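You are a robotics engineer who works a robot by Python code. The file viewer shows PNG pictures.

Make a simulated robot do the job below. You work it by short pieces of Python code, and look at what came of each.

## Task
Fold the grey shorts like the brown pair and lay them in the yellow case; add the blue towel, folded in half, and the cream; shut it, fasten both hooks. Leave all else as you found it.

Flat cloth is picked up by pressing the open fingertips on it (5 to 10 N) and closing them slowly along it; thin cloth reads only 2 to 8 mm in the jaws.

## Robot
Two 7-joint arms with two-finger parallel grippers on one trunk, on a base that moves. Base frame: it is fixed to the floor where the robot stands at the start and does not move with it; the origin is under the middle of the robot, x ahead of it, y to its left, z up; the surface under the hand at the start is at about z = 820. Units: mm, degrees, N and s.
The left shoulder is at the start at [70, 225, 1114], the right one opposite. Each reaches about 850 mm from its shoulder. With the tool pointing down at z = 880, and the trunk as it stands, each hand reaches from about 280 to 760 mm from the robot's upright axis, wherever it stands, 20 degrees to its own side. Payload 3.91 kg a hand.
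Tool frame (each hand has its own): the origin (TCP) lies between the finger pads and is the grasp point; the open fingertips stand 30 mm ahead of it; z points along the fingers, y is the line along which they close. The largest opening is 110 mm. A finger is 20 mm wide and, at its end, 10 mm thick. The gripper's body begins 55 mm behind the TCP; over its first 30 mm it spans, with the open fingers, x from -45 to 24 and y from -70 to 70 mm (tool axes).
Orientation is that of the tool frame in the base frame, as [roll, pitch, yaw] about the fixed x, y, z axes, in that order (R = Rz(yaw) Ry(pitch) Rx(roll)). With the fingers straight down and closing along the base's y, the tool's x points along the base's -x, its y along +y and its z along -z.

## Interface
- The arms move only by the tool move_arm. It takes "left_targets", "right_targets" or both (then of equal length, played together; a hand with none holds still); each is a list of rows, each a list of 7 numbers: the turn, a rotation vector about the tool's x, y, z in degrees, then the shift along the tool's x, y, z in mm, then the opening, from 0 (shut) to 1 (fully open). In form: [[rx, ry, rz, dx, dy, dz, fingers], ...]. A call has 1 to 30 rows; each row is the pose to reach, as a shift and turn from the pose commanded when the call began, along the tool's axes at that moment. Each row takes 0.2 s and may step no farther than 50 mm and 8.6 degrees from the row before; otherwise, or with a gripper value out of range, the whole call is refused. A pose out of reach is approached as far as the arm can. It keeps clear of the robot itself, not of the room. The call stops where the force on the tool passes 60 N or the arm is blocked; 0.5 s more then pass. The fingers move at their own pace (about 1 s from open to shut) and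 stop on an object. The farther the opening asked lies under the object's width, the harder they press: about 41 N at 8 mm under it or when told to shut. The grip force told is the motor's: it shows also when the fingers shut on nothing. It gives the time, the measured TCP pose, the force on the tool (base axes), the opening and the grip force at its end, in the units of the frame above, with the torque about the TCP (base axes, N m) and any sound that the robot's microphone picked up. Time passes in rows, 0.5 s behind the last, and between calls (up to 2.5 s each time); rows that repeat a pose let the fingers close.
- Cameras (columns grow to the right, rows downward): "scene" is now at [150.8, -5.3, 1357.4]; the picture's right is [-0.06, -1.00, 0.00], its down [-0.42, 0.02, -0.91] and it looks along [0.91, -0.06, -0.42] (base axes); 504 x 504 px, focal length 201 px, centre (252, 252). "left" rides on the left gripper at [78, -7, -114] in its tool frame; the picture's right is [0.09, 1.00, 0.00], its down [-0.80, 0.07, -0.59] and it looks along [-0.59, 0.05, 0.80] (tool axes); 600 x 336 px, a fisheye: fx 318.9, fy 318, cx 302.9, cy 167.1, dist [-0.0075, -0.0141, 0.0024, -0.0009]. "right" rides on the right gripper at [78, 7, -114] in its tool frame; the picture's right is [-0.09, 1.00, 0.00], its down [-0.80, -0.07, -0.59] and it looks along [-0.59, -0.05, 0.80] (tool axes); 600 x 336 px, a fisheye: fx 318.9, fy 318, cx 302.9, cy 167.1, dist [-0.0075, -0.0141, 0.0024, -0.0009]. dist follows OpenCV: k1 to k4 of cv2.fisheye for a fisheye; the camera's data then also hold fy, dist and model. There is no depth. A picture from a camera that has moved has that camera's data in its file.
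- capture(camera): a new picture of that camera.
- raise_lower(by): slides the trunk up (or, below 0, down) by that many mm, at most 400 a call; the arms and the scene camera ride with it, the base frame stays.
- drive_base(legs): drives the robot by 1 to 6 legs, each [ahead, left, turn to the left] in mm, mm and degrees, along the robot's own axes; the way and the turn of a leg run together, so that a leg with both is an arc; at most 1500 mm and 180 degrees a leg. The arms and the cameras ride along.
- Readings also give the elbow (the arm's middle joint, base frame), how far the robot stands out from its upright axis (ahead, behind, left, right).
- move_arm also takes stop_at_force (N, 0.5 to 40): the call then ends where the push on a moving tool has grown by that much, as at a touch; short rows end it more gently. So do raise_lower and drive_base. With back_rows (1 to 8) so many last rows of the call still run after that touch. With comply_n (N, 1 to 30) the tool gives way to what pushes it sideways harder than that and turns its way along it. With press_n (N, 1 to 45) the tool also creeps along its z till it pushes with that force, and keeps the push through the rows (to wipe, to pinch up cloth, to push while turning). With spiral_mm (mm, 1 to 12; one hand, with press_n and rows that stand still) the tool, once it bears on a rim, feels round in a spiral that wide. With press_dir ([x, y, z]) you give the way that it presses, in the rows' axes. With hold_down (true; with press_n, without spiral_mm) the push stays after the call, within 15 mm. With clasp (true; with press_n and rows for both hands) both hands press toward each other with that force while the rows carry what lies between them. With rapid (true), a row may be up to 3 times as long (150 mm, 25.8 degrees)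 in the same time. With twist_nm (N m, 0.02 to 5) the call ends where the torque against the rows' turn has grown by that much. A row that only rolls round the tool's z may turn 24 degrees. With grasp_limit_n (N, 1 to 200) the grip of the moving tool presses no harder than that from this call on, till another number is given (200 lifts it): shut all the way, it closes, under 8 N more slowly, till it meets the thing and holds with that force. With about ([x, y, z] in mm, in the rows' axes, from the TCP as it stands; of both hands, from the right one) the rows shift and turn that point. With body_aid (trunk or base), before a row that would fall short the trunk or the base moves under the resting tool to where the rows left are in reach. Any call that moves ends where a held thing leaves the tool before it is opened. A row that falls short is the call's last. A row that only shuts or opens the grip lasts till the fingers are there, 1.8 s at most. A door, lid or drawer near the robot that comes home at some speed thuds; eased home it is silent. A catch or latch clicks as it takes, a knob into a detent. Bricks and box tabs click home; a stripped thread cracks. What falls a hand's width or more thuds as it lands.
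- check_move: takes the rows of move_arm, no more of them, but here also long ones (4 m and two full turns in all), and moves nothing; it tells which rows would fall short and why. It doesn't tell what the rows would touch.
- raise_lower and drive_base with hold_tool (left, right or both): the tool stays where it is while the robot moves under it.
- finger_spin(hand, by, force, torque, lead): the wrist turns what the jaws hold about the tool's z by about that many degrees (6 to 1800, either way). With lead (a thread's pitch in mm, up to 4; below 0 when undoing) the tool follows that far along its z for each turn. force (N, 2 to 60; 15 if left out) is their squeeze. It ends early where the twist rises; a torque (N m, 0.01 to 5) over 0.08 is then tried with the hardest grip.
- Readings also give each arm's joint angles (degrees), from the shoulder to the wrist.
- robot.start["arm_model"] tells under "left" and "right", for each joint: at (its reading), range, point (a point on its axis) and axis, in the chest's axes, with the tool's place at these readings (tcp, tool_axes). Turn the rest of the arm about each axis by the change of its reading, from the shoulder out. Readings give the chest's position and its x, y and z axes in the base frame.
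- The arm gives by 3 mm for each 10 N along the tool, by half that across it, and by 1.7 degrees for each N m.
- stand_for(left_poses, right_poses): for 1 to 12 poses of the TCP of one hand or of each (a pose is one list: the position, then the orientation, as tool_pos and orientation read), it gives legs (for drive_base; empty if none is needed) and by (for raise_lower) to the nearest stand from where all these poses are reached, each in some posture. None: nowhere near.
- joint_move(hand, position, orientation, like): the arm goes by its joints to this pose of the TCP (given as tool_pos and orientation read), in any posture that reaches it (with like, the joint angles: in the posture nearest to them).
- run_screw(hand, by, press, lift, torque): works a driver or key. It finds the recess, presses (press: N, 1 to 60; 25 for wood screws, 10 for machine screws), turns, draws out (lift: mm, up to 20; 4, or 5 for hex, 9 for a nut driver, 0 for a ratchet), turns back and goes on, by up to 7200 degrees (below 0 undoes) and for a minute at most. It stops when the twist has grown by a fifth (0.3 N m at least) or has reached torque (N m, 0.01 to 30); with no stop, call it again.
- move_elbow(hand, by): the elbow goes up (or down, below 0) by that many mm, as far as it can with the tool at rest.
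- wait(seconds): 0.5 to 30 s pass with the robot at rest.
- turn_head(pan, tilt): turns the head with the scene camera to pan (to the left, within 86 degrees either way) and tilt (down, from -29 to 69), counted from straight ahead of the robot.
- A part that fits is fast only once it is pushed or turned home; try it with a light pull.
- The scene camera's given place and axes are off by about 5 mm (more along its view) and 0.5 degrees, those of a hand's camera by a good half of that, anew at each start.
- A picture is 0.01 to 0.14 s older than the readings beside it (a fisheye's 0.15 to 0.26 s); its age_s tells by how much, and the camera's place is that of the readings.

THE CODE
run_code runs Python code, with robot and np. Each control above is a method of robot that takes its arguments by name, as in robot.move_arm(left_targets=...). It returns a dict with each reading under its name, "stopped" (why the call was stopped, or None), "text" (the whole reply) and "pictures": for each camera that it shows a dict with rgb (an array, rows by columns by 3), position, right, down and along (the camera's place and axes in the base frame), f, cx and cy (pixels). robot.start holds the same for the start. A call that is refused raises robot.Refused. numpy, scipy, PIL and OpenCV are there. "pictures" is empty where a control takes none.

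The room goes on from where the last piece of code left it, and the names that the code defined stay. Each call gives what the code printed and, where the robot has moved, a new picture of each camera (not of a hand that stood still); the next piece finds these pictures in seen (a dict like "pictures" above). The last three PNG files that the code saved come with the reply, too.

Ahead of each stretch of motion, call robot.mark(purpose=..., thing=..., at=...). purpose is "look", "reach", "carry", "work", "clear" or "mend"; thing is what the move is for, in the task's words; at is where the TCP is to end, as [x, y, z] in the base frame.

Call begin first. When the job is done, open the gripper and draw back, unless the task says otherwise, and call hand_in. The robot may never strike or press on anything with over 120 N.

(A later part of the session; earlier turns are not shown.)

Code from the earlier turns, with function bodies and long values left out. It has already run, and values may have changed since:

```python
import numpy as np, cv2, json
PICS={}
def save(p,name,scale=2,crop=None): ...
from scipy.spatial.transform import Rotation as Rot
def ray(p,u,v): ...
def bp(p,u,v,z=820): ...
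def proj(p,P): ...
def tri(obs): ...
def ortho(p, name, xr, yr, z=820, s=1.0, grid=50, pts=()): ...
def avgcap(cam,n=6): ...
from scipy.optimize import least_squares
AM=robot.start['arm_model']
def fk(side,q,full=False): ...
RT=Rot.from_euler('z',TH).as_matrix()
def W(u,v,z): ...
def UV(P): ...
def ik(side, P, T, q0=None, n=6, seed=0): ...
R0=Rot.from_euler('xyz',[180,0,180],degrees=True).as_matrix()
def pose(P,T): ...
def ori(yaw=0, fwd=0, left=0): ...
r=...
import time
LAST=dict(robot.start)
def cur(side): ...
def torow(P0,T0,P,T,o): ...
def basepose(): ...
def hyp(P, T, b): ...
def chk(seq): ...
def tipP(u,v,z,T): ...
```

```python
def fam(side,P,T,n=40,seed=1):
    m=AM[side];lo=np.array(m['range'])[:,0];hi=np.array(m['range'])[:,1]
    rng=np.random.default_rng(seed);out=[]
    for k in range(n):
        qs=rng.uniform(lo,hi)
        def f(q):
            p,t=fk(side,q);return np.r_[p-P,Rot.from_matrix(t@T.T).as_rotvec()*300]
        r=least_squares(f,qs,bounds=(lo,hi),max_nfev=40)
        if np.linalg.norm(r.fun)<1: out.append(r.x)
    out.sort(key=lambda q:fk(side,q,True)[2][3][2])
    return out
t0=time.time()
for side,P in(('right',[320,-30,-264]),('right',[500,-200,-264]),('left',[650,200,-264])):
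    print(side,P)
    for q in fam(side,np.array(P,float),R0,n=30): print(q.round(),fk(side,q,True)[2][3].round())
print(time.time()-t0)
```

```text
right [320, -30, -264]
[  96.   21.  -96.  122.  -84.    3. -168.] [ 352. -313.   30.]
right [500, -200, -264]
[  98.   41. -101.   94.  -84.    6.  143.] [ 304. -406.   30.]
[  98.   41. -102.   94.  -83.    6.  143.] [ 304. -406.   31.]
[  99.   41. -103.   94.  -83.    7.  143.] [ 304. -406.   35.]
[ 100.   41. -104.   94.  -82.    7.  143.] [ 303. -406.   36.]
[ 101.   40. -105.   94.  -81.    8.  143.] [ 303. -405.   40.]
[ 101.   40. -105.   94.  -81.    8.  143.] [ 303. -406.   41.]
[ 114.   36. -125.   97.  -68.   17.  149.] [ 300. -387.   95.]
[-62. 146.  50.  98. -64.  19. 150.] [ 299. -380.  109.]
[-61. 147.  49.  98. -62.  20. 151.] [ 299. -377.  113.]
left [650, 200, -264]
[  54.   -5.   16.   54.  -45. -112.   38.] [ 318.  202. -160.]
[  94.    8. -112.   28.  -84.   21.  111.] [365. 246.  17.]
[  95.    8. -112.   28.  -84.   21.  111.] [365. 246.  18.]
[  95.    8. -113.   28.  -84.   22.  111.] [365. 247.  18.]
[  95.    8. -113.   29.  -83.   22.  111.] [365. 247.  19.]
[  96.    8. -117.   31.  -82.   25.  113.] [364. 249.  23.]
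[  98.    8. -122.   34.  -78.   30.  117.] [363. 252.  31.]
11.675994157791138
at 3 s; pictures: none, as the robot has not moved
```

```python
for phi,u0,v0,v1,dz,fw,ly in((35,20,-230,80,150,20,0),(30,10,-200,130,150,20,0),(25,20,-170,160,150,20,0),(20,20,-150,190,150,22,0),(25,20,-170,160,150,20,-179),(15,20,-120,220,150,25,0)):
    b0=(u0,v0,phi,dz);b1=(u0,v1,phi,dz)
    seq=[(b0,tipP(300,-60,930,ori(ly/2)),tipP(700,-64,930,ori(0,fw))),
         (b0,tipP(285,-182,900,ori(ly)),tipP(738,-64,900,ori(0,fw))),
         (b0,tipP(285,-182,820,ori(ly)),tipP(738,-64,820,ori(0,fw))),
         (b0,tipP(285,30,990,ori(ly)),tipP(738,60,915,ori(0,fw+5))),
         (b1,tipP(285,30,990,ori(ly)),tipP(738,60,915,ori(0,fw+5))),
         (b1,tipP(285,365,835,ori(ly,0,-25)),tipP(738,247,835,ori(0,fw,-25)))]
    print(phi,u0,v0,v1,dz,fw,ly,'\n',chk(seq))
```

```text
35 20 -230 80 150 20 0 
 left hand would fall short: row 5, 6 (row 5: joint 5, 7 at its end (1 is at the shoulder); short by 129.0 mm and 0.0 degrees; another posture of the arm reaches the last pose; with body_aid the robot looks for a place from which the rows are in reach)
right hand would fall short: row 6 (row 6: joint 3 at its end (1 is at the shoulder); short by 33.0 mm and 4.0 degrees; another posture of the arm reaches the last pose; with body_aid the robot looks for a place from which the rows are in reach)
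30 10 -200 130 150 20 0 
 left hand would fall short: row 2, 5, 6 (row 2: joint 5, 7 at its end (1 is at the shoulder); short by 11.0 mm and 1.0 degrees; another posture of the arm reaches the last pose; with body_aid the robot looks for a place from which the rows are in reach)
right hand would fall short: row 4, 6 (row 4: joint 3 at its end (1 is at the shoulder); short by 18.0 mm and 1.0 degrees; another posture of the arm reaches the last pose; with body_aid the robot looks for a place from which the rows are in reach)
25 20 -170 160 150 20 0 
 left hand would fall short: row 2, 3, 4, 5, 6 (row 2: joint 5, 7 at its end (1 is at the shoulder); short by 117.0 mm and 0.0 degrees; another posture of the arm reaches the last pose; with body_aid the robot looks for a place from which the rows are in reach)
right hand would fall short: row 6 (row 6: joint 3 at its end (1 is at the shoulder); short by 25.0 mm and 3.0 degrees; another posture of the arm reaches the last pose; with body_aid the robot looks for a place from which the rows are in reach)
20 20 -150 190 150 22 0 
 left hand would fall short: row 1, 2, 3, 4, 5, 6 (row 1: joint 5, 7 at its end (1 is at the shoulder); short by 75.0 mm and 3.0 degrees; another posture of the arm reaches the last pose; with body_aid the robot looks for a place from which the rows are in reach)
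25 20 -170 160 150 20 -179 
 left hand would fall short: row 2, 3, 4, 5, 6 (row 2: joint 5, 7 at its end (1 is at the shoulder); short by 87.0 mm and 185.0 degrees; another posture of the arm reaches the last pose; with body_aid the robot looks for a place from which the rows are in reach)
right hand would fall short: row 4, 6 (row 4: the arm would meet the other arm; short by 8.0 mm and 0.0 degrees; another posture of the arm reaches the last pose; with body_aid the robot looks for a place from which the rows are in reach)
15 20 -120 220 150 25 0 
 left hand would fall short: row 1, 2, 3, 4, 5, 6 (row 1: joint 5, 7 at its end (1 is at the shoulder); short by 127.0 mm and 4.0 degrees; another posture of the arm reaches the last pose; with body_aid the robot looks for a place from which the rows are in reach)
at 3 s; pictures: scene
```

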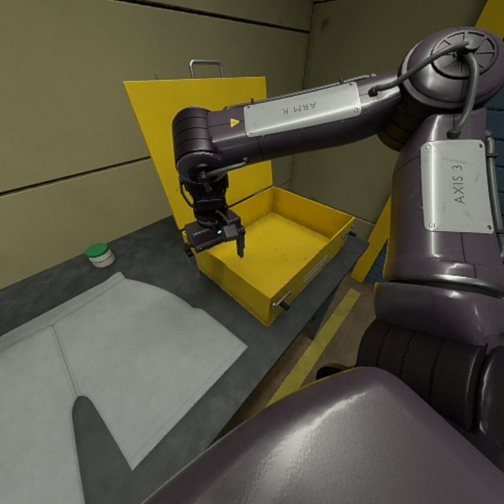

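```python
def seqA(phi,u0,v0,D1,D2,dz,fw,lean):
    b0=(u0,v0,phi,dz);b1=(u0,v0+D1,phi,dz);b2=(u0,v0+D1+D2,phi,dz)
    return [(b0,tipP(330,-100,930,ori()),tipP(700,-64,930,ori(0,fw))),
         (b0,tipP(285,-182,900,ori()),tipP(738,-64,900,ori(0,fw))),
         (b0,tipP(285,-182,820,ori()),tipP(738,-64,820,ori(0,fw))),
         (b0,tipP(285,-60,940,ori()),tipP(738,40,905,ori(0,fw))),
         (b1,tipP(285,-60+D1,940,ori()),tipP(738,40,905,ori(0,fw))),
         (b2,tipP(285,365,835,ori(0,0,-25)),tipP(738,247,835,ori(0,fw,-lean)))]
for a in((35,20,-230,220,120,150,20,25),(35,20,-230,220,120,200,20,20),(35,30,-240,220,120,100,20,20),(40,40,-260,220,100,150,15,20),(35,30,-240,220,120,150,25,20),(45,50,-290,220,100,150,15,20)):
    print(a,'\n',chk(seqA(*a)))
```

```text
(35, 20, -230, 220, 120, 150, 20, 25) 
 right hand would fall short: row 6 (row 6: the arm can't take that pose from this posture; short by 17.0 mm and 3.0 degrees; another posture of the arm reaches the last pose; with body_aid the robot looks for a place from which the rows are in reach)
(35, 20, -230, 220, 120, 200, 20, 20) 
 right hand would fall short: row 4, 6 (row 4: joint 3 at its end (1 is at the shoulder); short by 30.0 mm and 0.0 degrees; another posture of the arm reaches the last pose; with body_aid the robot looks for a place from which the rows are in reach)
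(35, 30, -240, 220, 120, 100, 20, 20) 
 left hand would fall short: row 2 (row 2: joint 5, 7 at its end (1 is at the shoulder); short by 13.0 mm and 0.0 degrees; another posture of the arm reaches the last pose; with body_aid the robot looks for a place from which the rows are in reach)
(40, 40, -260, 220, 100, 150, 15, 20) 
 right hand would fall short: row 6 (row 6: joint 3 at its end (1 is at the shoulder); short by 12.0 mm and 2.0 degrees; another posture of the arm reaches the last pose; with body_aid the robot looks for a place from which the rows are in reach)
(35, 30, -240, 220, 120, 150, 25, 20) 
 every row is in reach
(45, 50, -290, 220, 100, 150, 15, 20) 
 every row is in reach
at 3 s; pictures: scene
```

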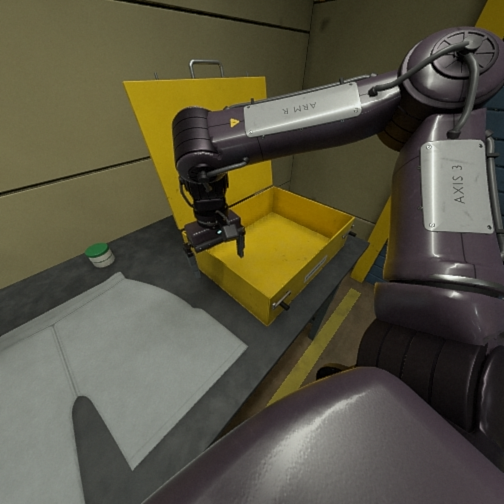

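```python
def upd(r,quiet=False):
    for k,v in r.items():
        if k not in('pictures','text'): LAST[k]=v
    if not quiet: rep(r)
    return r
def rep(r):
    s='t=%s stopped=%s'%(r.get('t'),r.get('stopped'))
    for side in('left','right'):
        P,T=cur(side);tip=UV(P+30*T[:,2])
        s+='\n %s tcpUV=%s tip=%s z=%s F=%s open=%s gf=%s q=%s'%(side,UV(P).round(1),tip.round(1),(RT.T@T[:,2]).round(2),UV(LAST[side+'_wrist_force']).round(1),LAST[side+'_opening'],LAST[side+'_gripper_force'],np.round(LAST[side+'_joint angles']).astype(int).tolist())
    x,y,h=LAST['robot x, y, heading'];s+='\n base uv=%s phi=%.1f chest z=%s'%(UV([x,y,0])[:2].round(1),h-11.6,LAST['chest position'][2])
    known=('t:','left_','right_','trunk travel','robot x','stands out','chest ','head pan')
    ex=[l for l in r.get('text','').split('\n') if not l.startswith(known)]
    print(s,*ex,sep='\n')
def legto(u,v,phi):
    P0,Rb=basepose();d=Rb.T@(W(u,v,0)-P0);th=np.radians(phi+11.6-LAST['robot x, y, heading'][2])
    k=1 if abs(th)<1e-4 else (th/2)/np.sin(th/2)
    w=k*Rot.from_euler('z',-th/2).as_matrix()@d
    return [float(w[0]),float(w[1]),float(np.degrees(th))]
robot.mark(purpose="reach",thing="grey shorts: right-hand corners",at=W(738,-64,850).round().tolist())
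upd(robot.raise_lower(by=150,hold_tool='left'))
print(legto(30,-240,35))
upd(robot.drive_base(legs=[legto(30,-240,35)]))
upd(robot.turn_head(pan=-20,tilt=50),True)
PICS['s3']=avgcap('scene');save(PICS['s3'],'s3',2.4)
def orthoT(p,name,ur,vr,z=820,s=1.0,grid=50,pts=()):
    q=dict(p)
    for k in('position','right','down','along'): q[k]=RT.T@np.array(p[k])
    return ortho(q,name,ur,vr,z,s,grid,pts)
orthoT(PICS['s3'],'o1',(150,1000),(-600,850),s=1.0)
```

```text
t=6.1 stopped=None
 left tcpUV=[ 589.1  223.7 1074.1] tip=[ 589.2  223.6 1044.1] z=[ 0. -0. -1.] F=[1.1 1.1 1.1] open=109.9 gf=0.2 q=[133, 42, -144, 89, -68, 31, 129]
 right tcpUV=[ 405.  -272.5 1145. ] tip=[ 404.9 -272.5 1115. ] z=[-0. -0. -1.] F=[-0.4 -1.  -0.4] open=109.9 gf=0.1 q=[142, 36, -128, 111, -73, 36, 156]
 base uv=[-0.9  2.3] phi=-11.8 chest z=1264.0
[-19.028430222487163, -250.4779995890394, 46.800000000000004]
t=9.2 stopped=None
 left tcpUV=[ 274.2  335.6 1074.7] tip=[ 274.3  335.6 1044.7] z=[ 0.  0. -1.] F=[-0.6 -0.7  0.6] open=109.9 gf=0.1 q=[133, 42, -144, 89, -68, 31, 129]
 right tcpUV=[ 509.8 -138.4 1145.2] tip=[ 509.8 -138.5 1115.2] z=[-0. -0. -1.] F=[-0.2 -1.2 -1.6] open=109.9 gf=0.1 q=[142, 36, -128, 110, -73, 36, 156]
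 base uv=[  33.5 -248.7] phi=35.1 chest z=1263.8
at 10 s; pictures: scene, right, left, s3.png, o1.png
```

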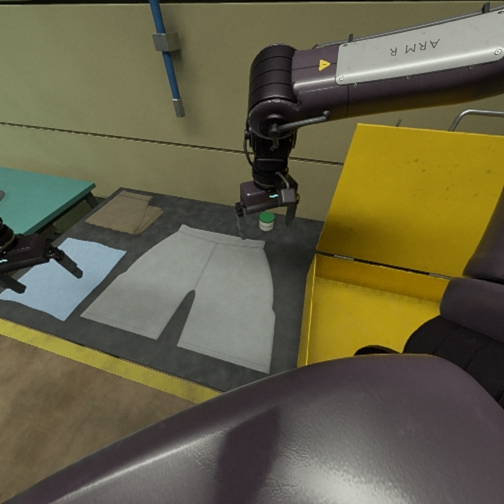

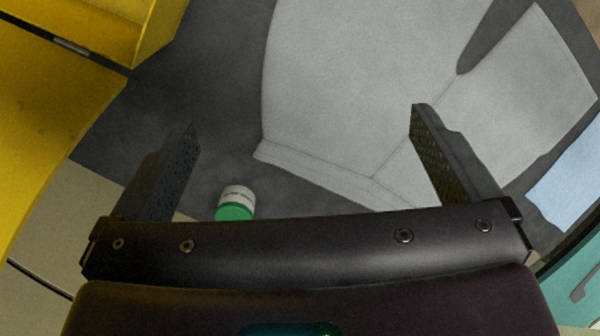

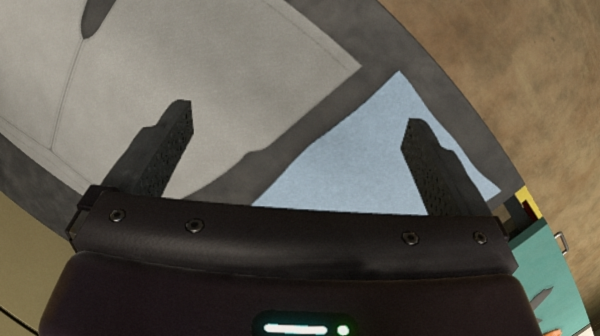

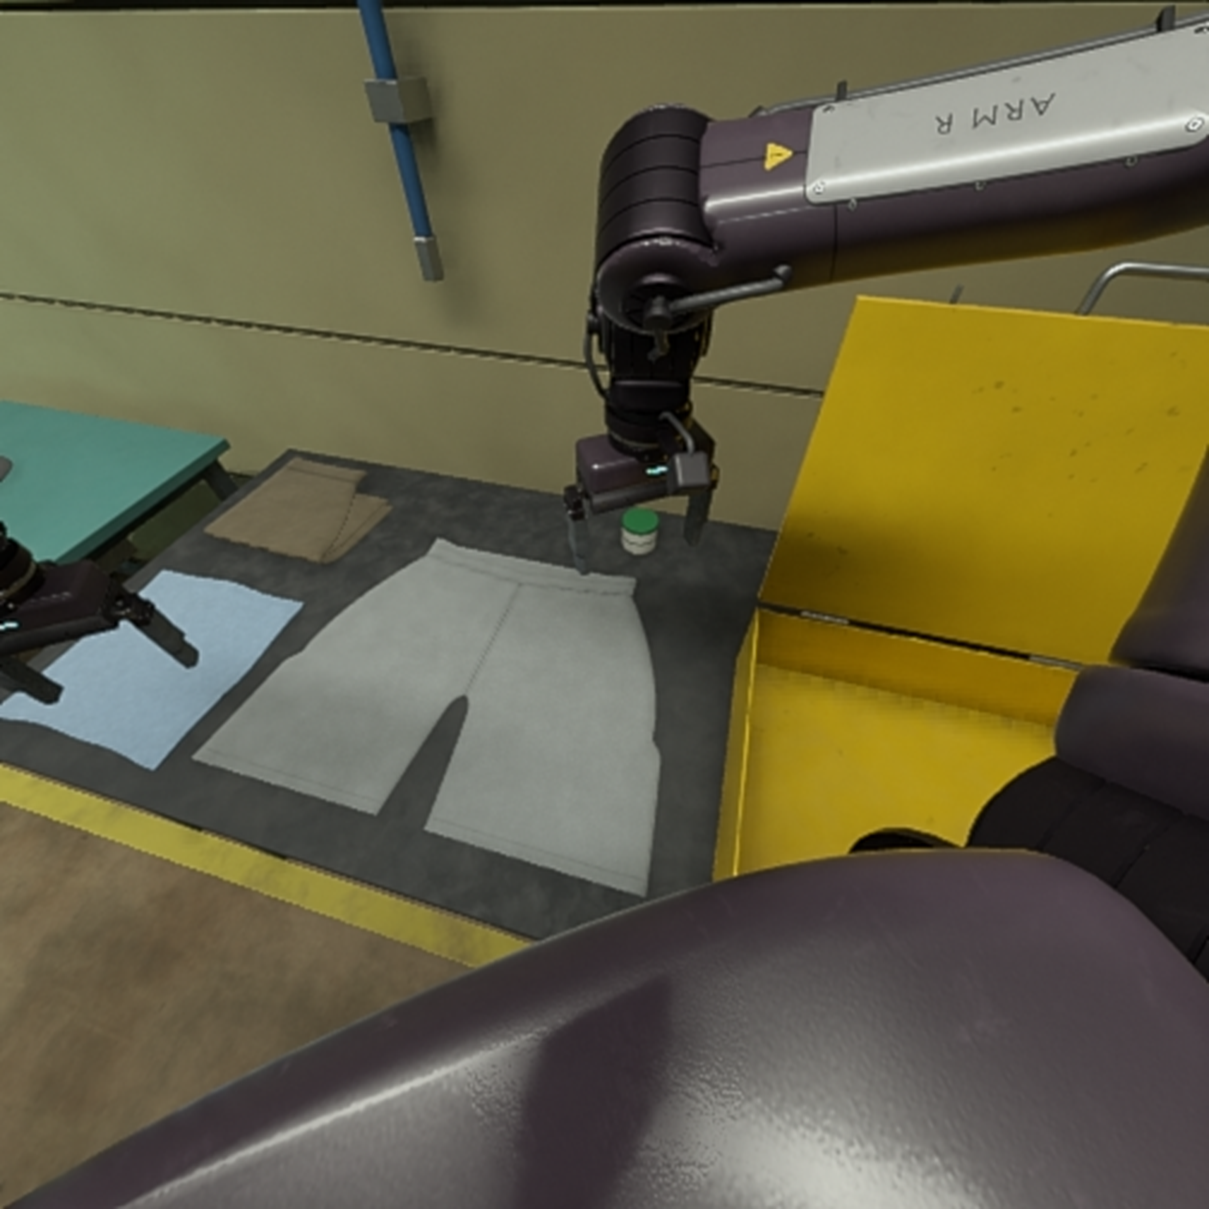

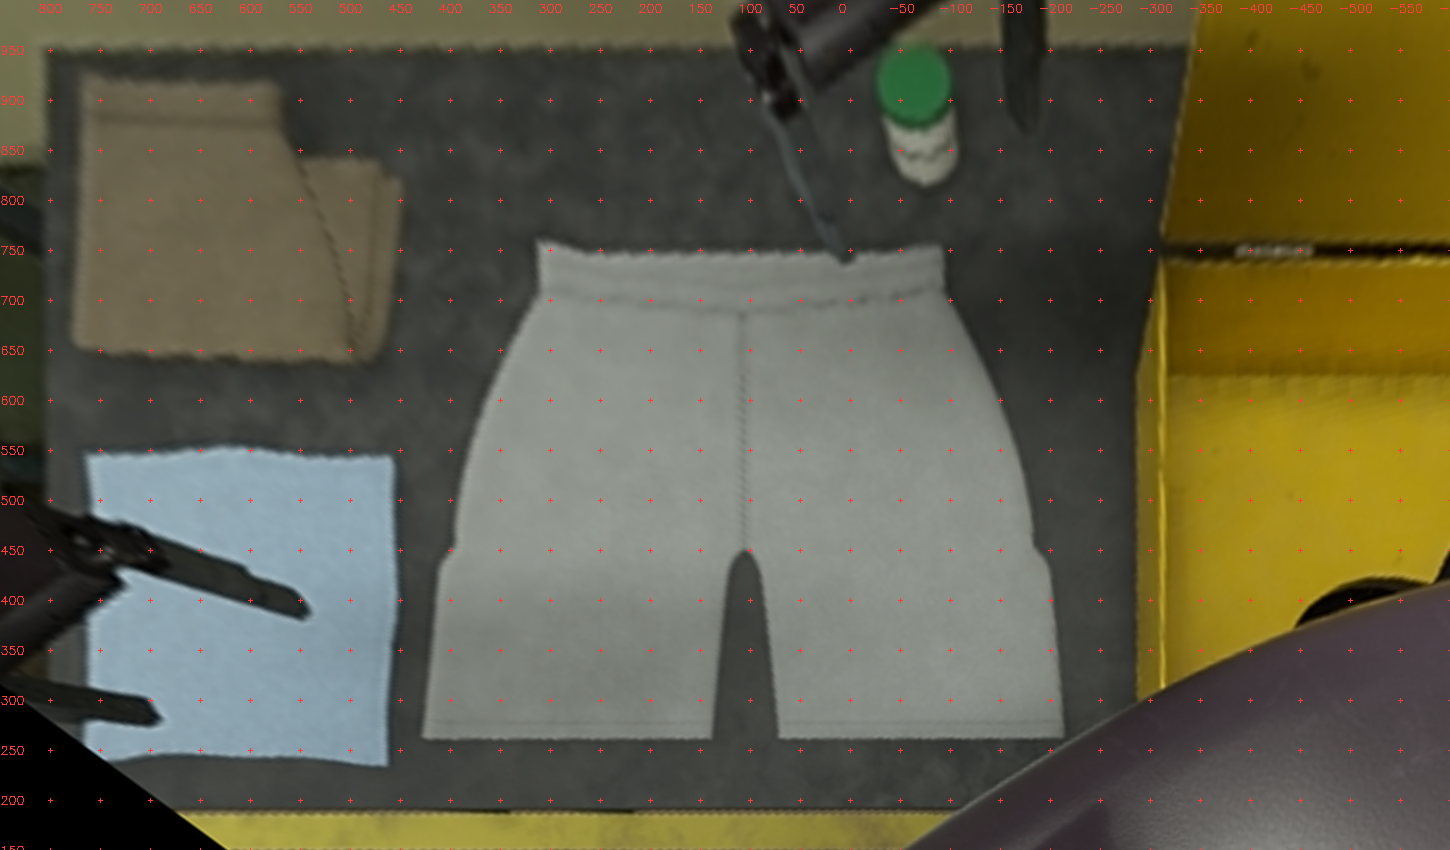

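```python
PICS['l1']=avgcap('left');PICS['r1']=avgcap('right')
orthoT(PICS['l1'],'o1',(150,1000),(-400,850),s=1.0)
orthoT(PICS['r1'],'o2',(150,1000),(-600,650),s=1.0)
```

```text
at 10 s; pictures: o1.png, o2.png
```

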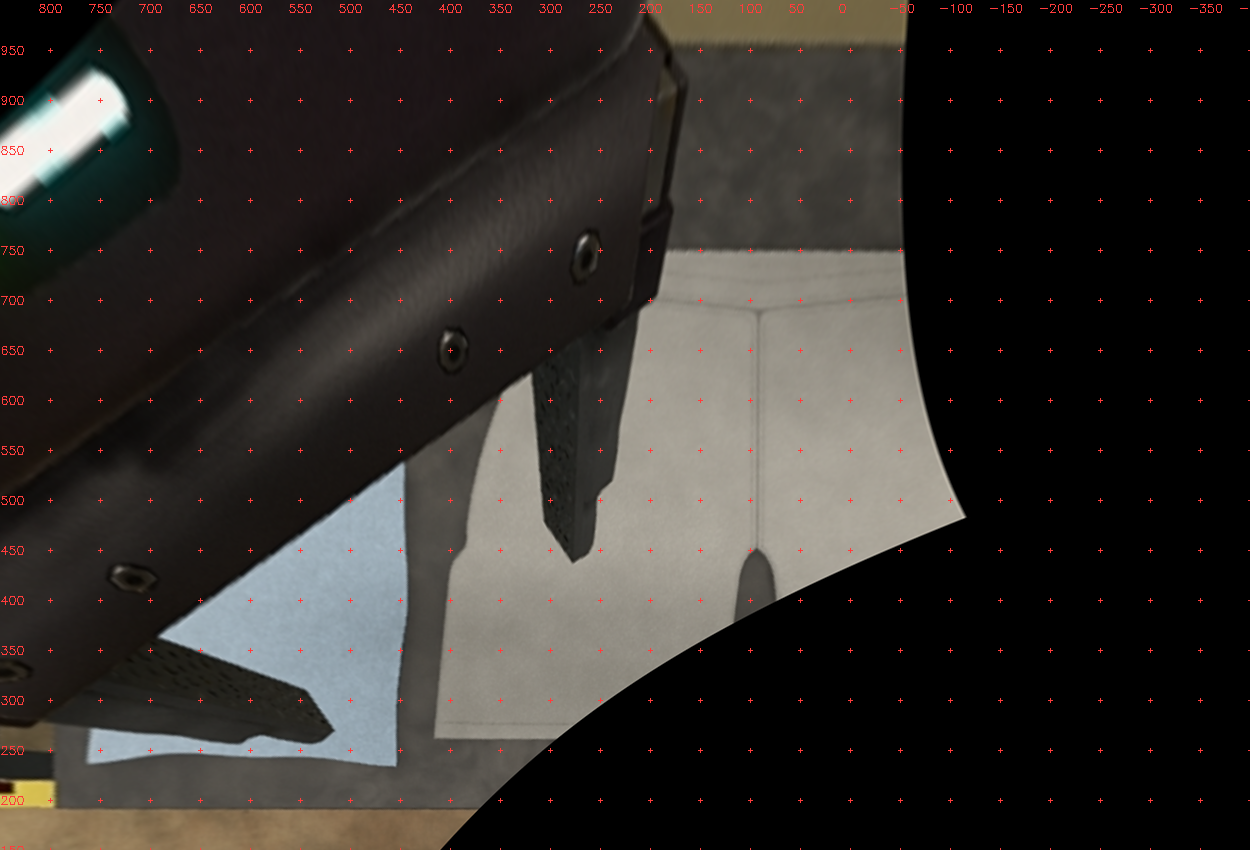

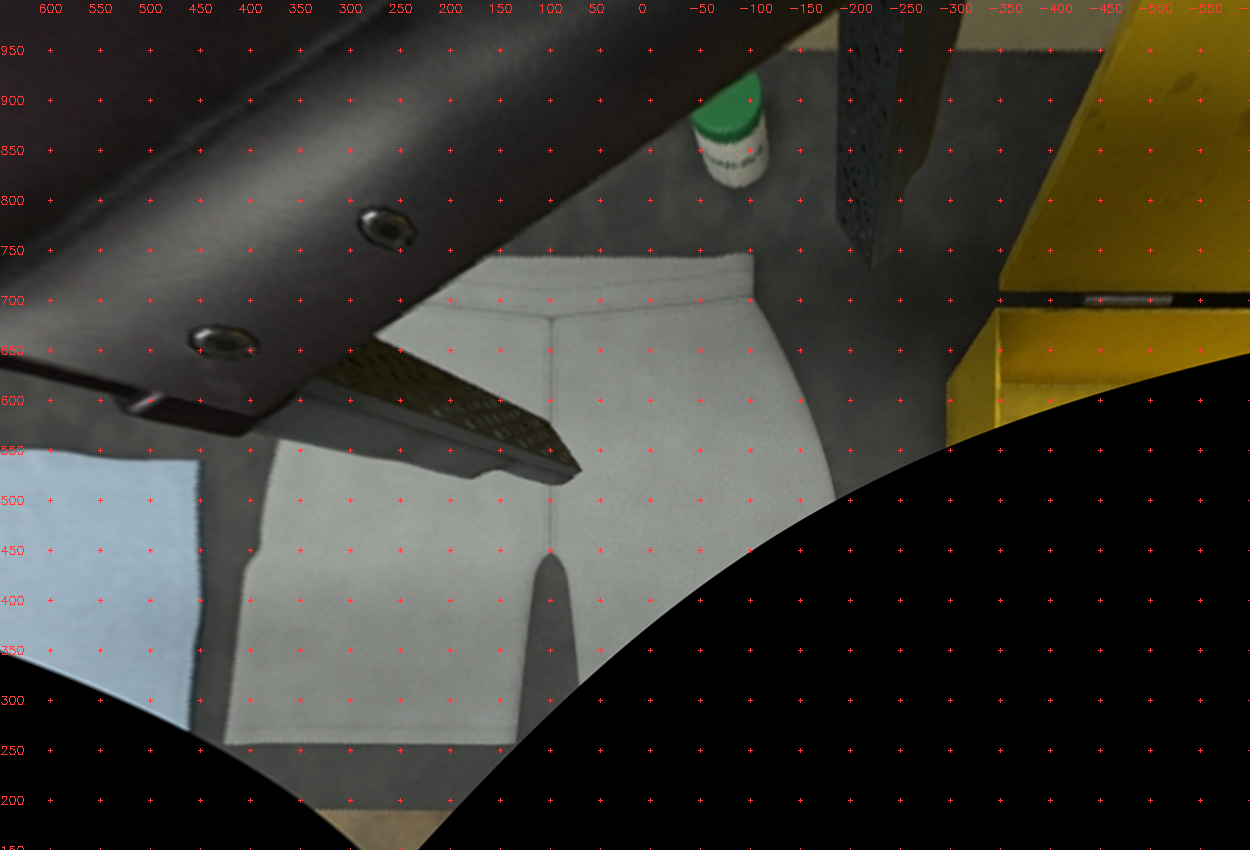

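```python
from scipy.spatial.transform import Slerp
from scipy.interpolate import PchipInterpolator
def wp(u,v,z,T,o):  # fingertip centre in table axes
    return (W(u,v,z)-30*T[:,2],T,o)
OPEN={'left':110,'right':110}
def curve(side,wps):
    P0,T0=cur(side); pts=[(P0,T0,OPEN[side])]+list(wps)
    d=[max(np.linalg.norm(b[0]-a[0]),5.5*np.degrees(Rot.from_matrix(a[1].T@b[1]).magnitude()),abs(b[2]-a[2])*0.5,1e-3) for a,b in zip(pts,pts[1:])]
    return pts,np.array(d)
def plan(left=None,right=None,step=35,n=None,ease=True,hold=0,smooth=True):
    H={s:curve(s,w) for s,w in(('left',left),('right',right)) if w is not None}
    if len(H)==2 and len(H['left'][1])==len(H['right'][1]):
        dd=np.maximum(H['left'][1],H['right'][1]);H={s:(H[s][0],dd) for s in H}
    Ltot=max(h[1].sum() for h in H.values())
    N=n or int(np.ceil(Ltot/step))+(2 if ease else 0)
    w=np.ones(N)
    if ease and N>=4: w[0]=w[-1]=.35;w[1]=w[-2]=.75
    elif ease and N==3: w[0]=w[-1]=.6
    s=np.cumsum(w)/w.sum();out={}
    for side,(pts,d) in H.items():
        k=np.r_[0,np.cumsum(d)]/d.sum();k[-1]=1;ss=np.clip(s,0,1)
        Ps=np.array([p[0] for p in pts])
        P=PchipInterpolator(k,Ps)(ss) if(smooth and len(pts)>2) else np.stack([np.interp(ss,k,Ps[:,i]) for i in range(3)],1)
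        T=Slerp(k,Rot.from_matrix([p[1] for p in pts]))(ss).as_matrix()
        o=np.interp(ss,k,[p[2] for p in pts])
        rows=[torow(pts[0][0],pts[0][1],P[i],T[i],o[i]) for i in range(N)]
        out[side+'_targets']=rows+[rows[-1]]*hold
    return out
def mv(left=None,right=None,step=35,n=None,ease=True,hold=0,smooth=True,check=True,quiet=False,**kw):
    a=plan(left,right,step,n,ease,hold,smooth)
    if check:
        t=robot.check_move(**a)['text']
        if 'every row is in reach' not in t: raise RuntimeError(t)
    r=robot.move_arm(**a,**kw)
    for s,w in(('left',left),('right',right)):
        if w is not None: OPEN[s]=w[-1][2]
    return upd(r,quiet)
robot.mark(purpose="reach",thing="grey shorts: right-hand hem and waist corners",at=W(280,-189,850).round().tolist())
r=mv(left=[wp(320,40,990,ori(18),80),wp(280,-189,870,ori(),55)],right=[wp(660,-90,990,ori(15,15),80),wp(731,-67,870,ori(0,25),55)],step=36)
PICS['l2']=avgcap('left');PICS['r2']=avgcap('right')
orthoT(PICS['l2'],'o1',(180,480),(-350,50),s=2.5,grid=20,z=822)
orthoT(PICS['r2'],'o2',(620,920),(-250,150),s=2.5,grid=20,z=822)
```

```text
t=15.1 stopped=None
 left tcpUV=[ 279.8 -190.4  900.4] tip=[ 279.7 -190.3  870.4] z=[-0.  0. -1.] F=[ 0.5 -0.3  0.7] open=55.9 gf=0.1 q=[88, -12, -108, 108, -74, -8, 173]
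 right tcpUV=[718.  -68.1 898.1] tip=[730.7 -68.1 870.9] z=[ 0.42 -0.   -0.91] F=[-0.5 -1.8 -1.3] open=55.9 gf=0.1 q=[86, 26, -108, 62, -63, -18, 162]
 base uv=[  33.6 -248.8] phi=35.1 chest z=1264.4
left joints allow a turn about the tool's z of: [150.0, 0.0]
right joints allow a turn about the tool's z of: [190.0, -350.0]
at 15 s; pictures: scene, right, left, o1.png, o2.png
```

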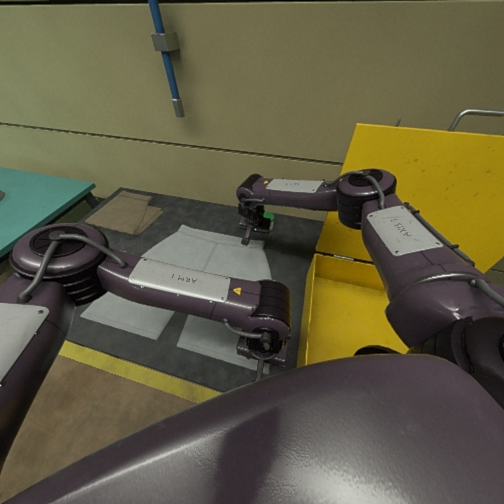

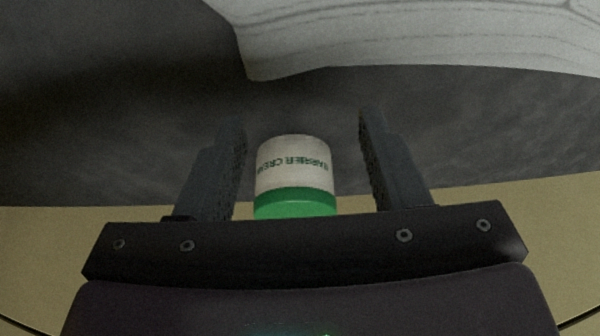

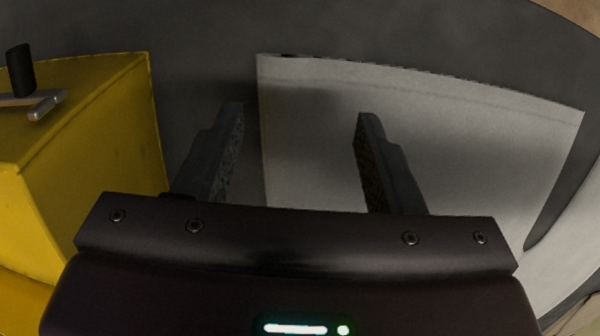

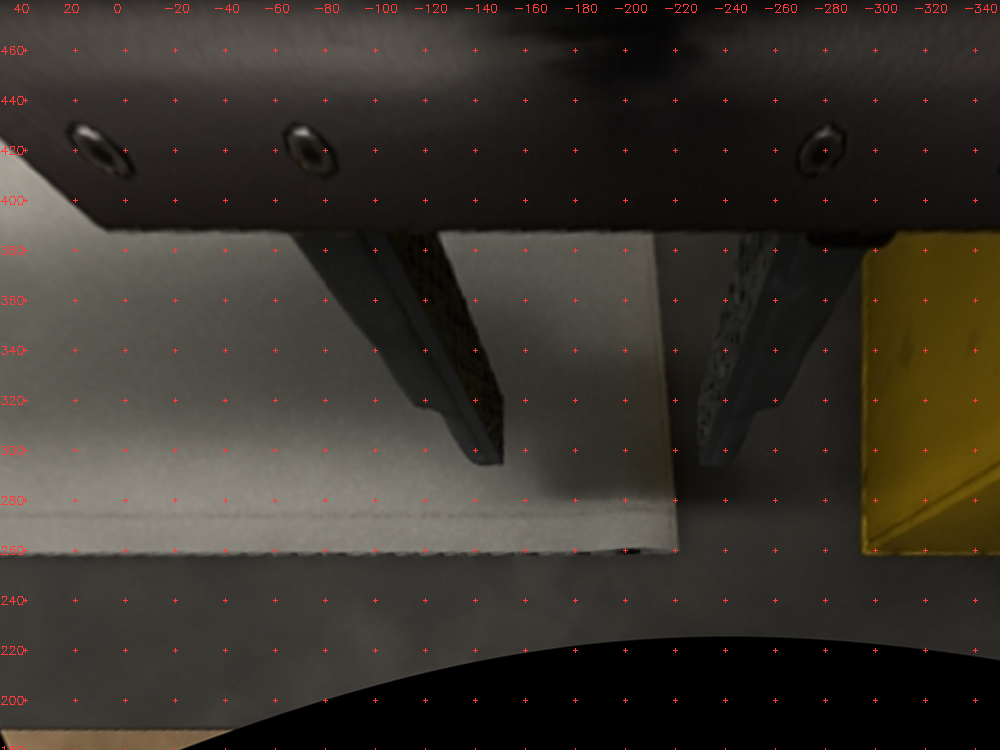

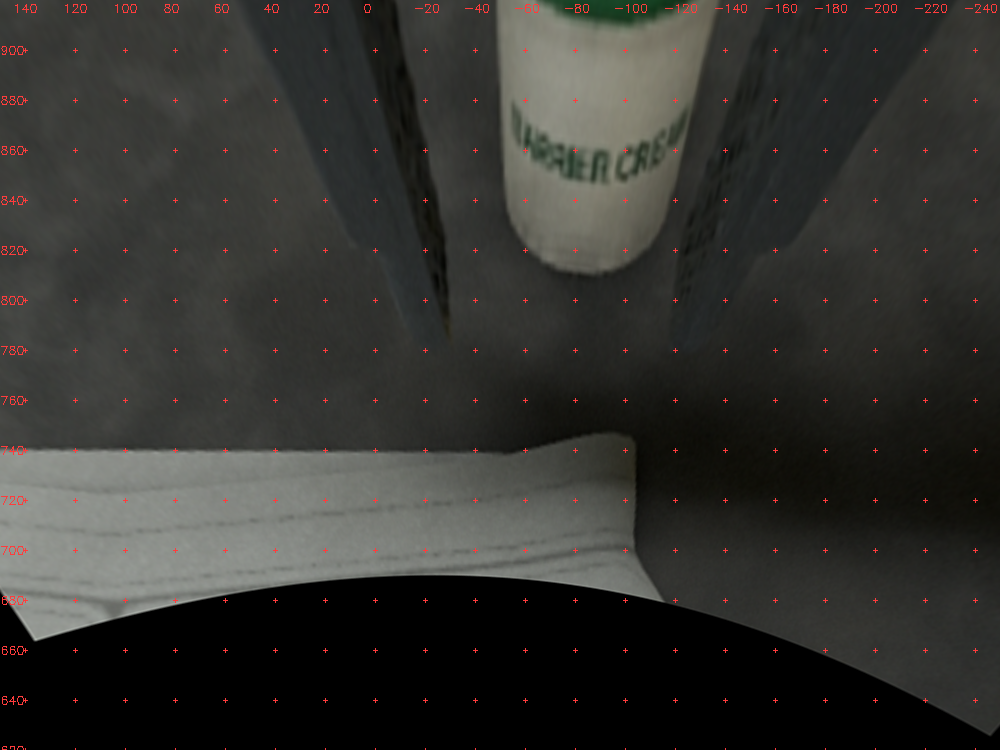

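```python
robot.mark(purpose="reach",thing="grey shorts: right-hand hem and waist corners",at=W(281,-184,852).round().tolist())
r=mv(left=[wp(281,-184,833,ori(-1.5),55)],right=[wp(728,-68,837,ori(0,25),55)],n=4)
still=lambda o,n:[[0,0,0,0,0,0,o/110]]*n
r=upd(robot.move_arm(left_targets=still(55,6),right_targets=still(55,6),press_n=7))
```

```text
t=16.4 stopped=None
 left tcpUV=[ 281.1 -183.7  863.1] tip=[ 281.1 -183.7  833.1] z=[ 0.  0. -1.] F=[-0.9 -0.6  1.9] open=55.9 gf=0.0 q=[84, -11, -113, 104, -70, -11, 168]
 right tcpUV=[715.2 -68.3 863.8] tip=[727.9 -68.4 836.6] z=[ 0.42 -0.   -0.91] F=[ 0.2 -1.3 -1.8] open=55.9 gf=0.0 q=[81, 25, -106, 58, -60, -21, 159]
 base uv=[  33.6 -248.8] phi=35.1 chest z=1264.1
left joints allow a turn about the tool's z of: [120.0, -10.0]
right joints allow a turn about the tool's z of: [190.0, -350.0]
t=18.0 stopped=None
 left tcpUV=[ 280.5 -184.3  856.3] tip=[ 280.5 -184.3  826.3] z=[ 0.  0. -1.] F=[-1.  -0.4  1.3] open=55.9 gf=0.2 q=[83, -12, -114, 103, -70, -12, 168]
 right tcpUV=[721.  -67.3 853.8] tip=[733.6 -67.  826.6] z=[ 0.42  0.01 -0.91] F=[-2.1 -1.9  5.7] open=54.8 gf=0.1 q=[80, 24, -106, 55, -58, -20, 157]
 base uv=[  33.5 -248.8] phi=35.1 chest z=1264.2
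left joints allow a turn about the tool's z of: [110.0, -10.0]
right joints allow a turn about the tool's z of: [180.0, -350.0]
at 18 s; pictures: scene, right, left
```

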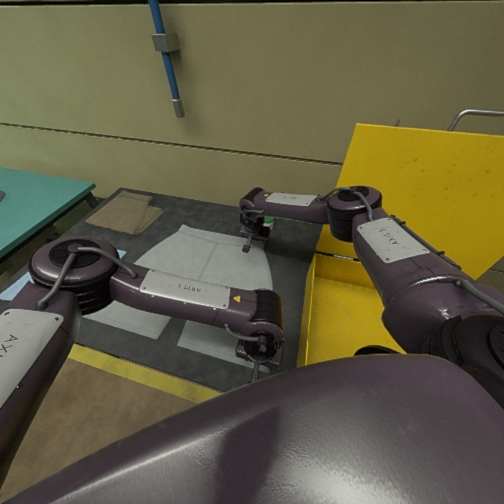

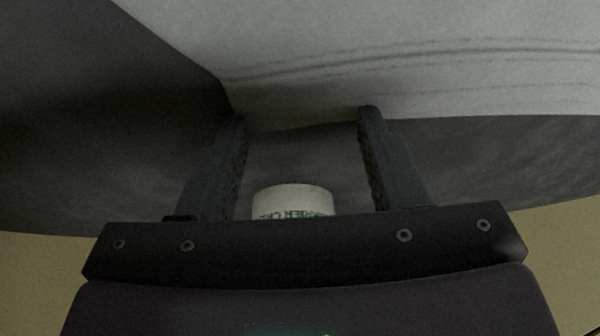

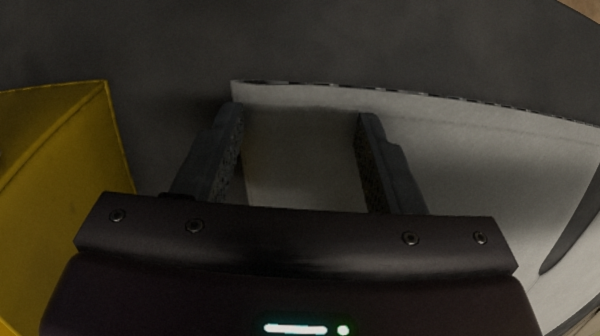

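```python
robot.mark(purpose="work",thing="grey shorts: pinch the corners",at=W(281,-164,852).round().tolist())
def pinchrows(o0,dy,pre=4,n=10,post=3):
    rows=[[0,0,0,0,0,0,o0/110]]*pre
    rows+=[[0,0,0,0,dy*(i+1)/n,0,o0/110*(1-(i+1)/n)] for i in range(n)]
    return rows+[rows[-1]]*post
r=upd(robot.move_arm(left_targets=pinchrows(55,20,pre=6),right_targets=pinchrows(55,20,pre=6),press_n=8))
OPEN.update(left=0,right=0)
```

```text
t=22.0 stopped=None
 left tcpUV=[ 281.8 -165.1  852.7] tip=[ 282.  -165.2  822.7] z=[ 0. -0. -1.] F=[ 0.5 -3.2  7.7] open=8.1 gf=28.2 q=[84, -8, -115, 105, -68, -12, 165]
 right tcpUV=[721.9 -48.3 854.1] tip=[734.7 -48.1 827. ] z=[ 0.43  0.   -0.9 ] F=[-1.9 -4.4  7. ] open=6.7 gf=11.9 q=[79, 19, -105, 49, -58, -19, 156]
 base uv=[  33.6 -248.8] phi=35.1 chest z=1264.1
left joints allow a turn about the tool's z of: [130.0, -10.0]
right joints allow a turn about the tool's z of: [180.0, -350.0]
at 22 s; pictures: scene, right, left
```

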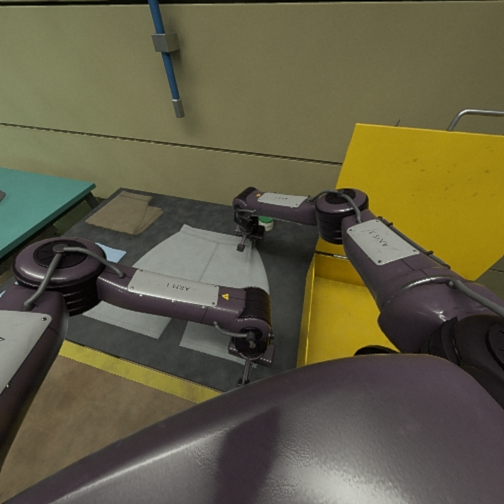

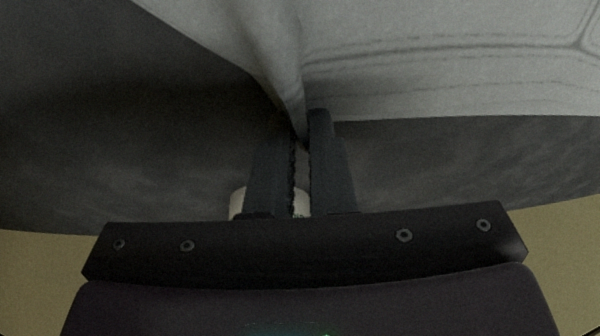

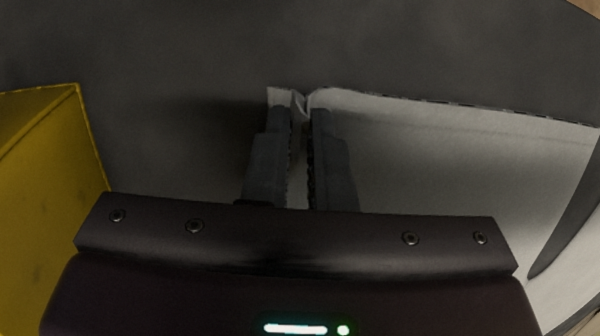

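```python
robot.mark(purpose="work",thing="grey shorts: fold the right half over the left",at=W(281,-60,965).round().tolist())
r=mv(left=[wp(282,-158,842,ori(-1.5),0),wp(282,-60,935,ori(),0)],right=[wp(733,-42,843,ori(0,25),0),wp(731,35,903,ori(0,25),0)],n=10)
```

```text
t=25.1 stopped=None
 left tcpUV=[281.4 -58.2 962. ] tip=[281.4 -58.2 932. ] z=[-0.  0. -1.] F=[ 0.4 -0.8  1.2] open=7.4 gf=25.1 q=[101, 14, -107, 122, -72, 2, 162]
 right tcpUV=[718.4  35.8 924.9] tip=[731.   35.8 897.7] z=[ 0.42  0.   -0.91] F=[-1.4 -1.9 -1.4] open=5.9 gf=9.2 q=[83, 1, -102, 25, -66, -14, 150]
 base uv=[  33.6 -248.8] phi=35.1 chest z=1262.9
left joints allow a turn about the tool's z of: [350.0, -10.0]
right joints allow a turn about the tool's z of: [180.0, -350.0]
at 25 s; pictures: scene, right, left
```

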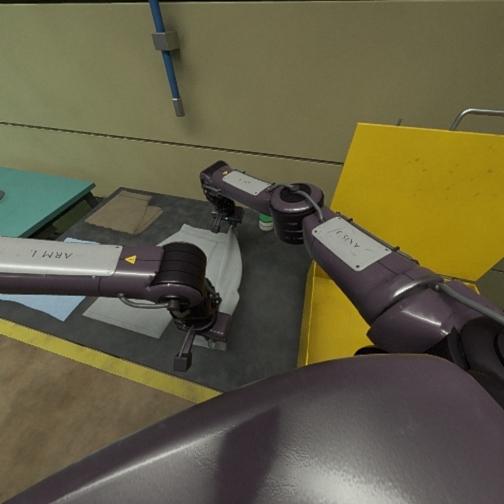

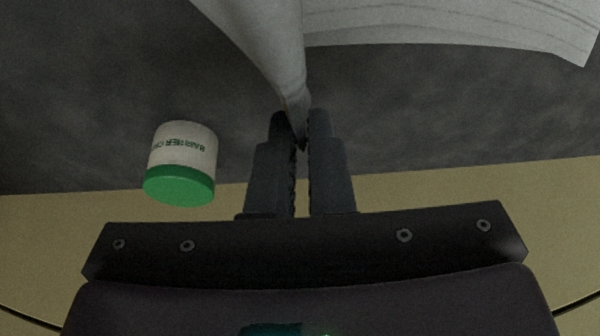

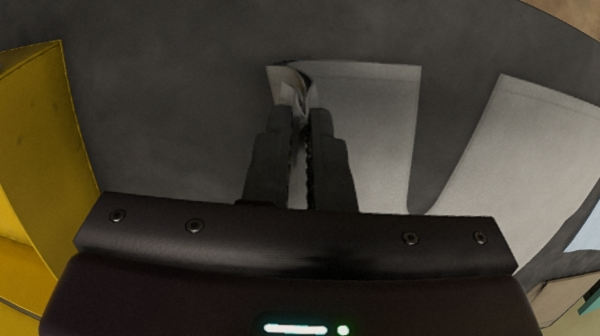

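```python
for D1,D2,fw,lean in((190,120,25,20),(190,130,25,20),(195,145,25,20),(190,130,30,15)):
    b1=(33.6,-248.8+D1,35.1,0);b2=(33.6,-248.8+D1+D2,35.1,0)
    print(D1,D2,fw,lean,chk([(b1,tipP(281.4,-58.2+D1,932,ori()),tipP(731,36,898,ori(0,25))),
      (b2,tipP(281,360,840,ori(0,0,-25)),tipP(731,243,842,ori(0,fw,-lean))),
      (b2,tipP(281,420,850,ori(0,0,-25)),tipP(731,290,850,ori(0,fw+5,-lean)))]))
```

```text
190 120 25 20 every row is in reach
190 130 25 20 every row is in reach
195 145 25 20 every row is in reach
190 130 30 15 every row is in reach
at 25 s; pictures: scene
```

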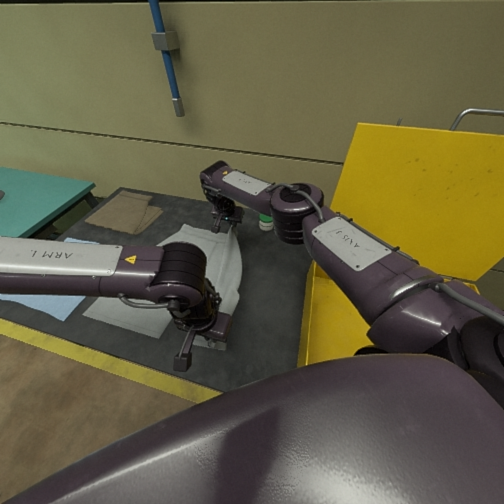

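```python
robot.mark(purpose="work",thing="grey shorts: fold the right half over the left",at=W(281,255,962).round().tolist())
upd(robot.drive_base(legs=[legto(33.6,-248.8+185,35.1)],hold_tool='right'))
upd(robot.drive_base(legs=[legto(33.6,-248.8+310,35.1)]))
PICS['s4']=avgcap('scene');save(PICS['s4'],'c1',4,crop=(120,130,400,400))
PICS['l3']=avgcap('left');PICS['r3']=avgcap('right')
orthoT(PICS['l3'],'o1',(180,600),(0,600),s=2,grid=20,z=823)
orthoT(PICS['r3'],'o2',(620,960),(-50,650),s=2,grid=20,z=823)
```

```text
t=29.6 stopped=None
 left tcpUV=[279.9 126.4 961.8] tip=[279.9 126.4 931.8] z=[-0.  0. -1.] F=[ 0.4 -0.1  0. ] open=7.4 gf=25.9 q=[102, 14, -106, 122, -72, 2, 162]
 right tcpUV=[716.1  35.7 924.5] tip=[728.7  35.9 897.3] z=[ 0.42  0.   -0.91] F=[-0.8 -0.8 -0.8] open=5.9 gf=9.0 q=[89, 44, -104, 80, -66, -22, 160]
 base uv=[ 34.7 -63.3] phi=35.4 chest z=1259.2
t=31.5 stopped=None
 left tcpUV=[281.  248.  961.8] tip=[281.  248.  931.8] z=[ 0. -0. -1.] F=[-0.4 -0.5  0. ] open=7.4 gf=25.2 q=[102, 14, -106, 122, -72, 2, 162]
 right tcpUV=[716.5 154.2 924.6] tip=[729.1 154.2 897.4] z=[ 0.42  0.   -0.91] F=[-1.  -1.4 -1.4] open=5.9 gf=9.1 q=[89, 44, -104, 80, -66, -22, 160]
 base uv=[34.8 59.4] phi=35.2 chest z=1259.1
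at 32 s; pictures: scene, right, left, c1.png, o1.png, o2.png
```

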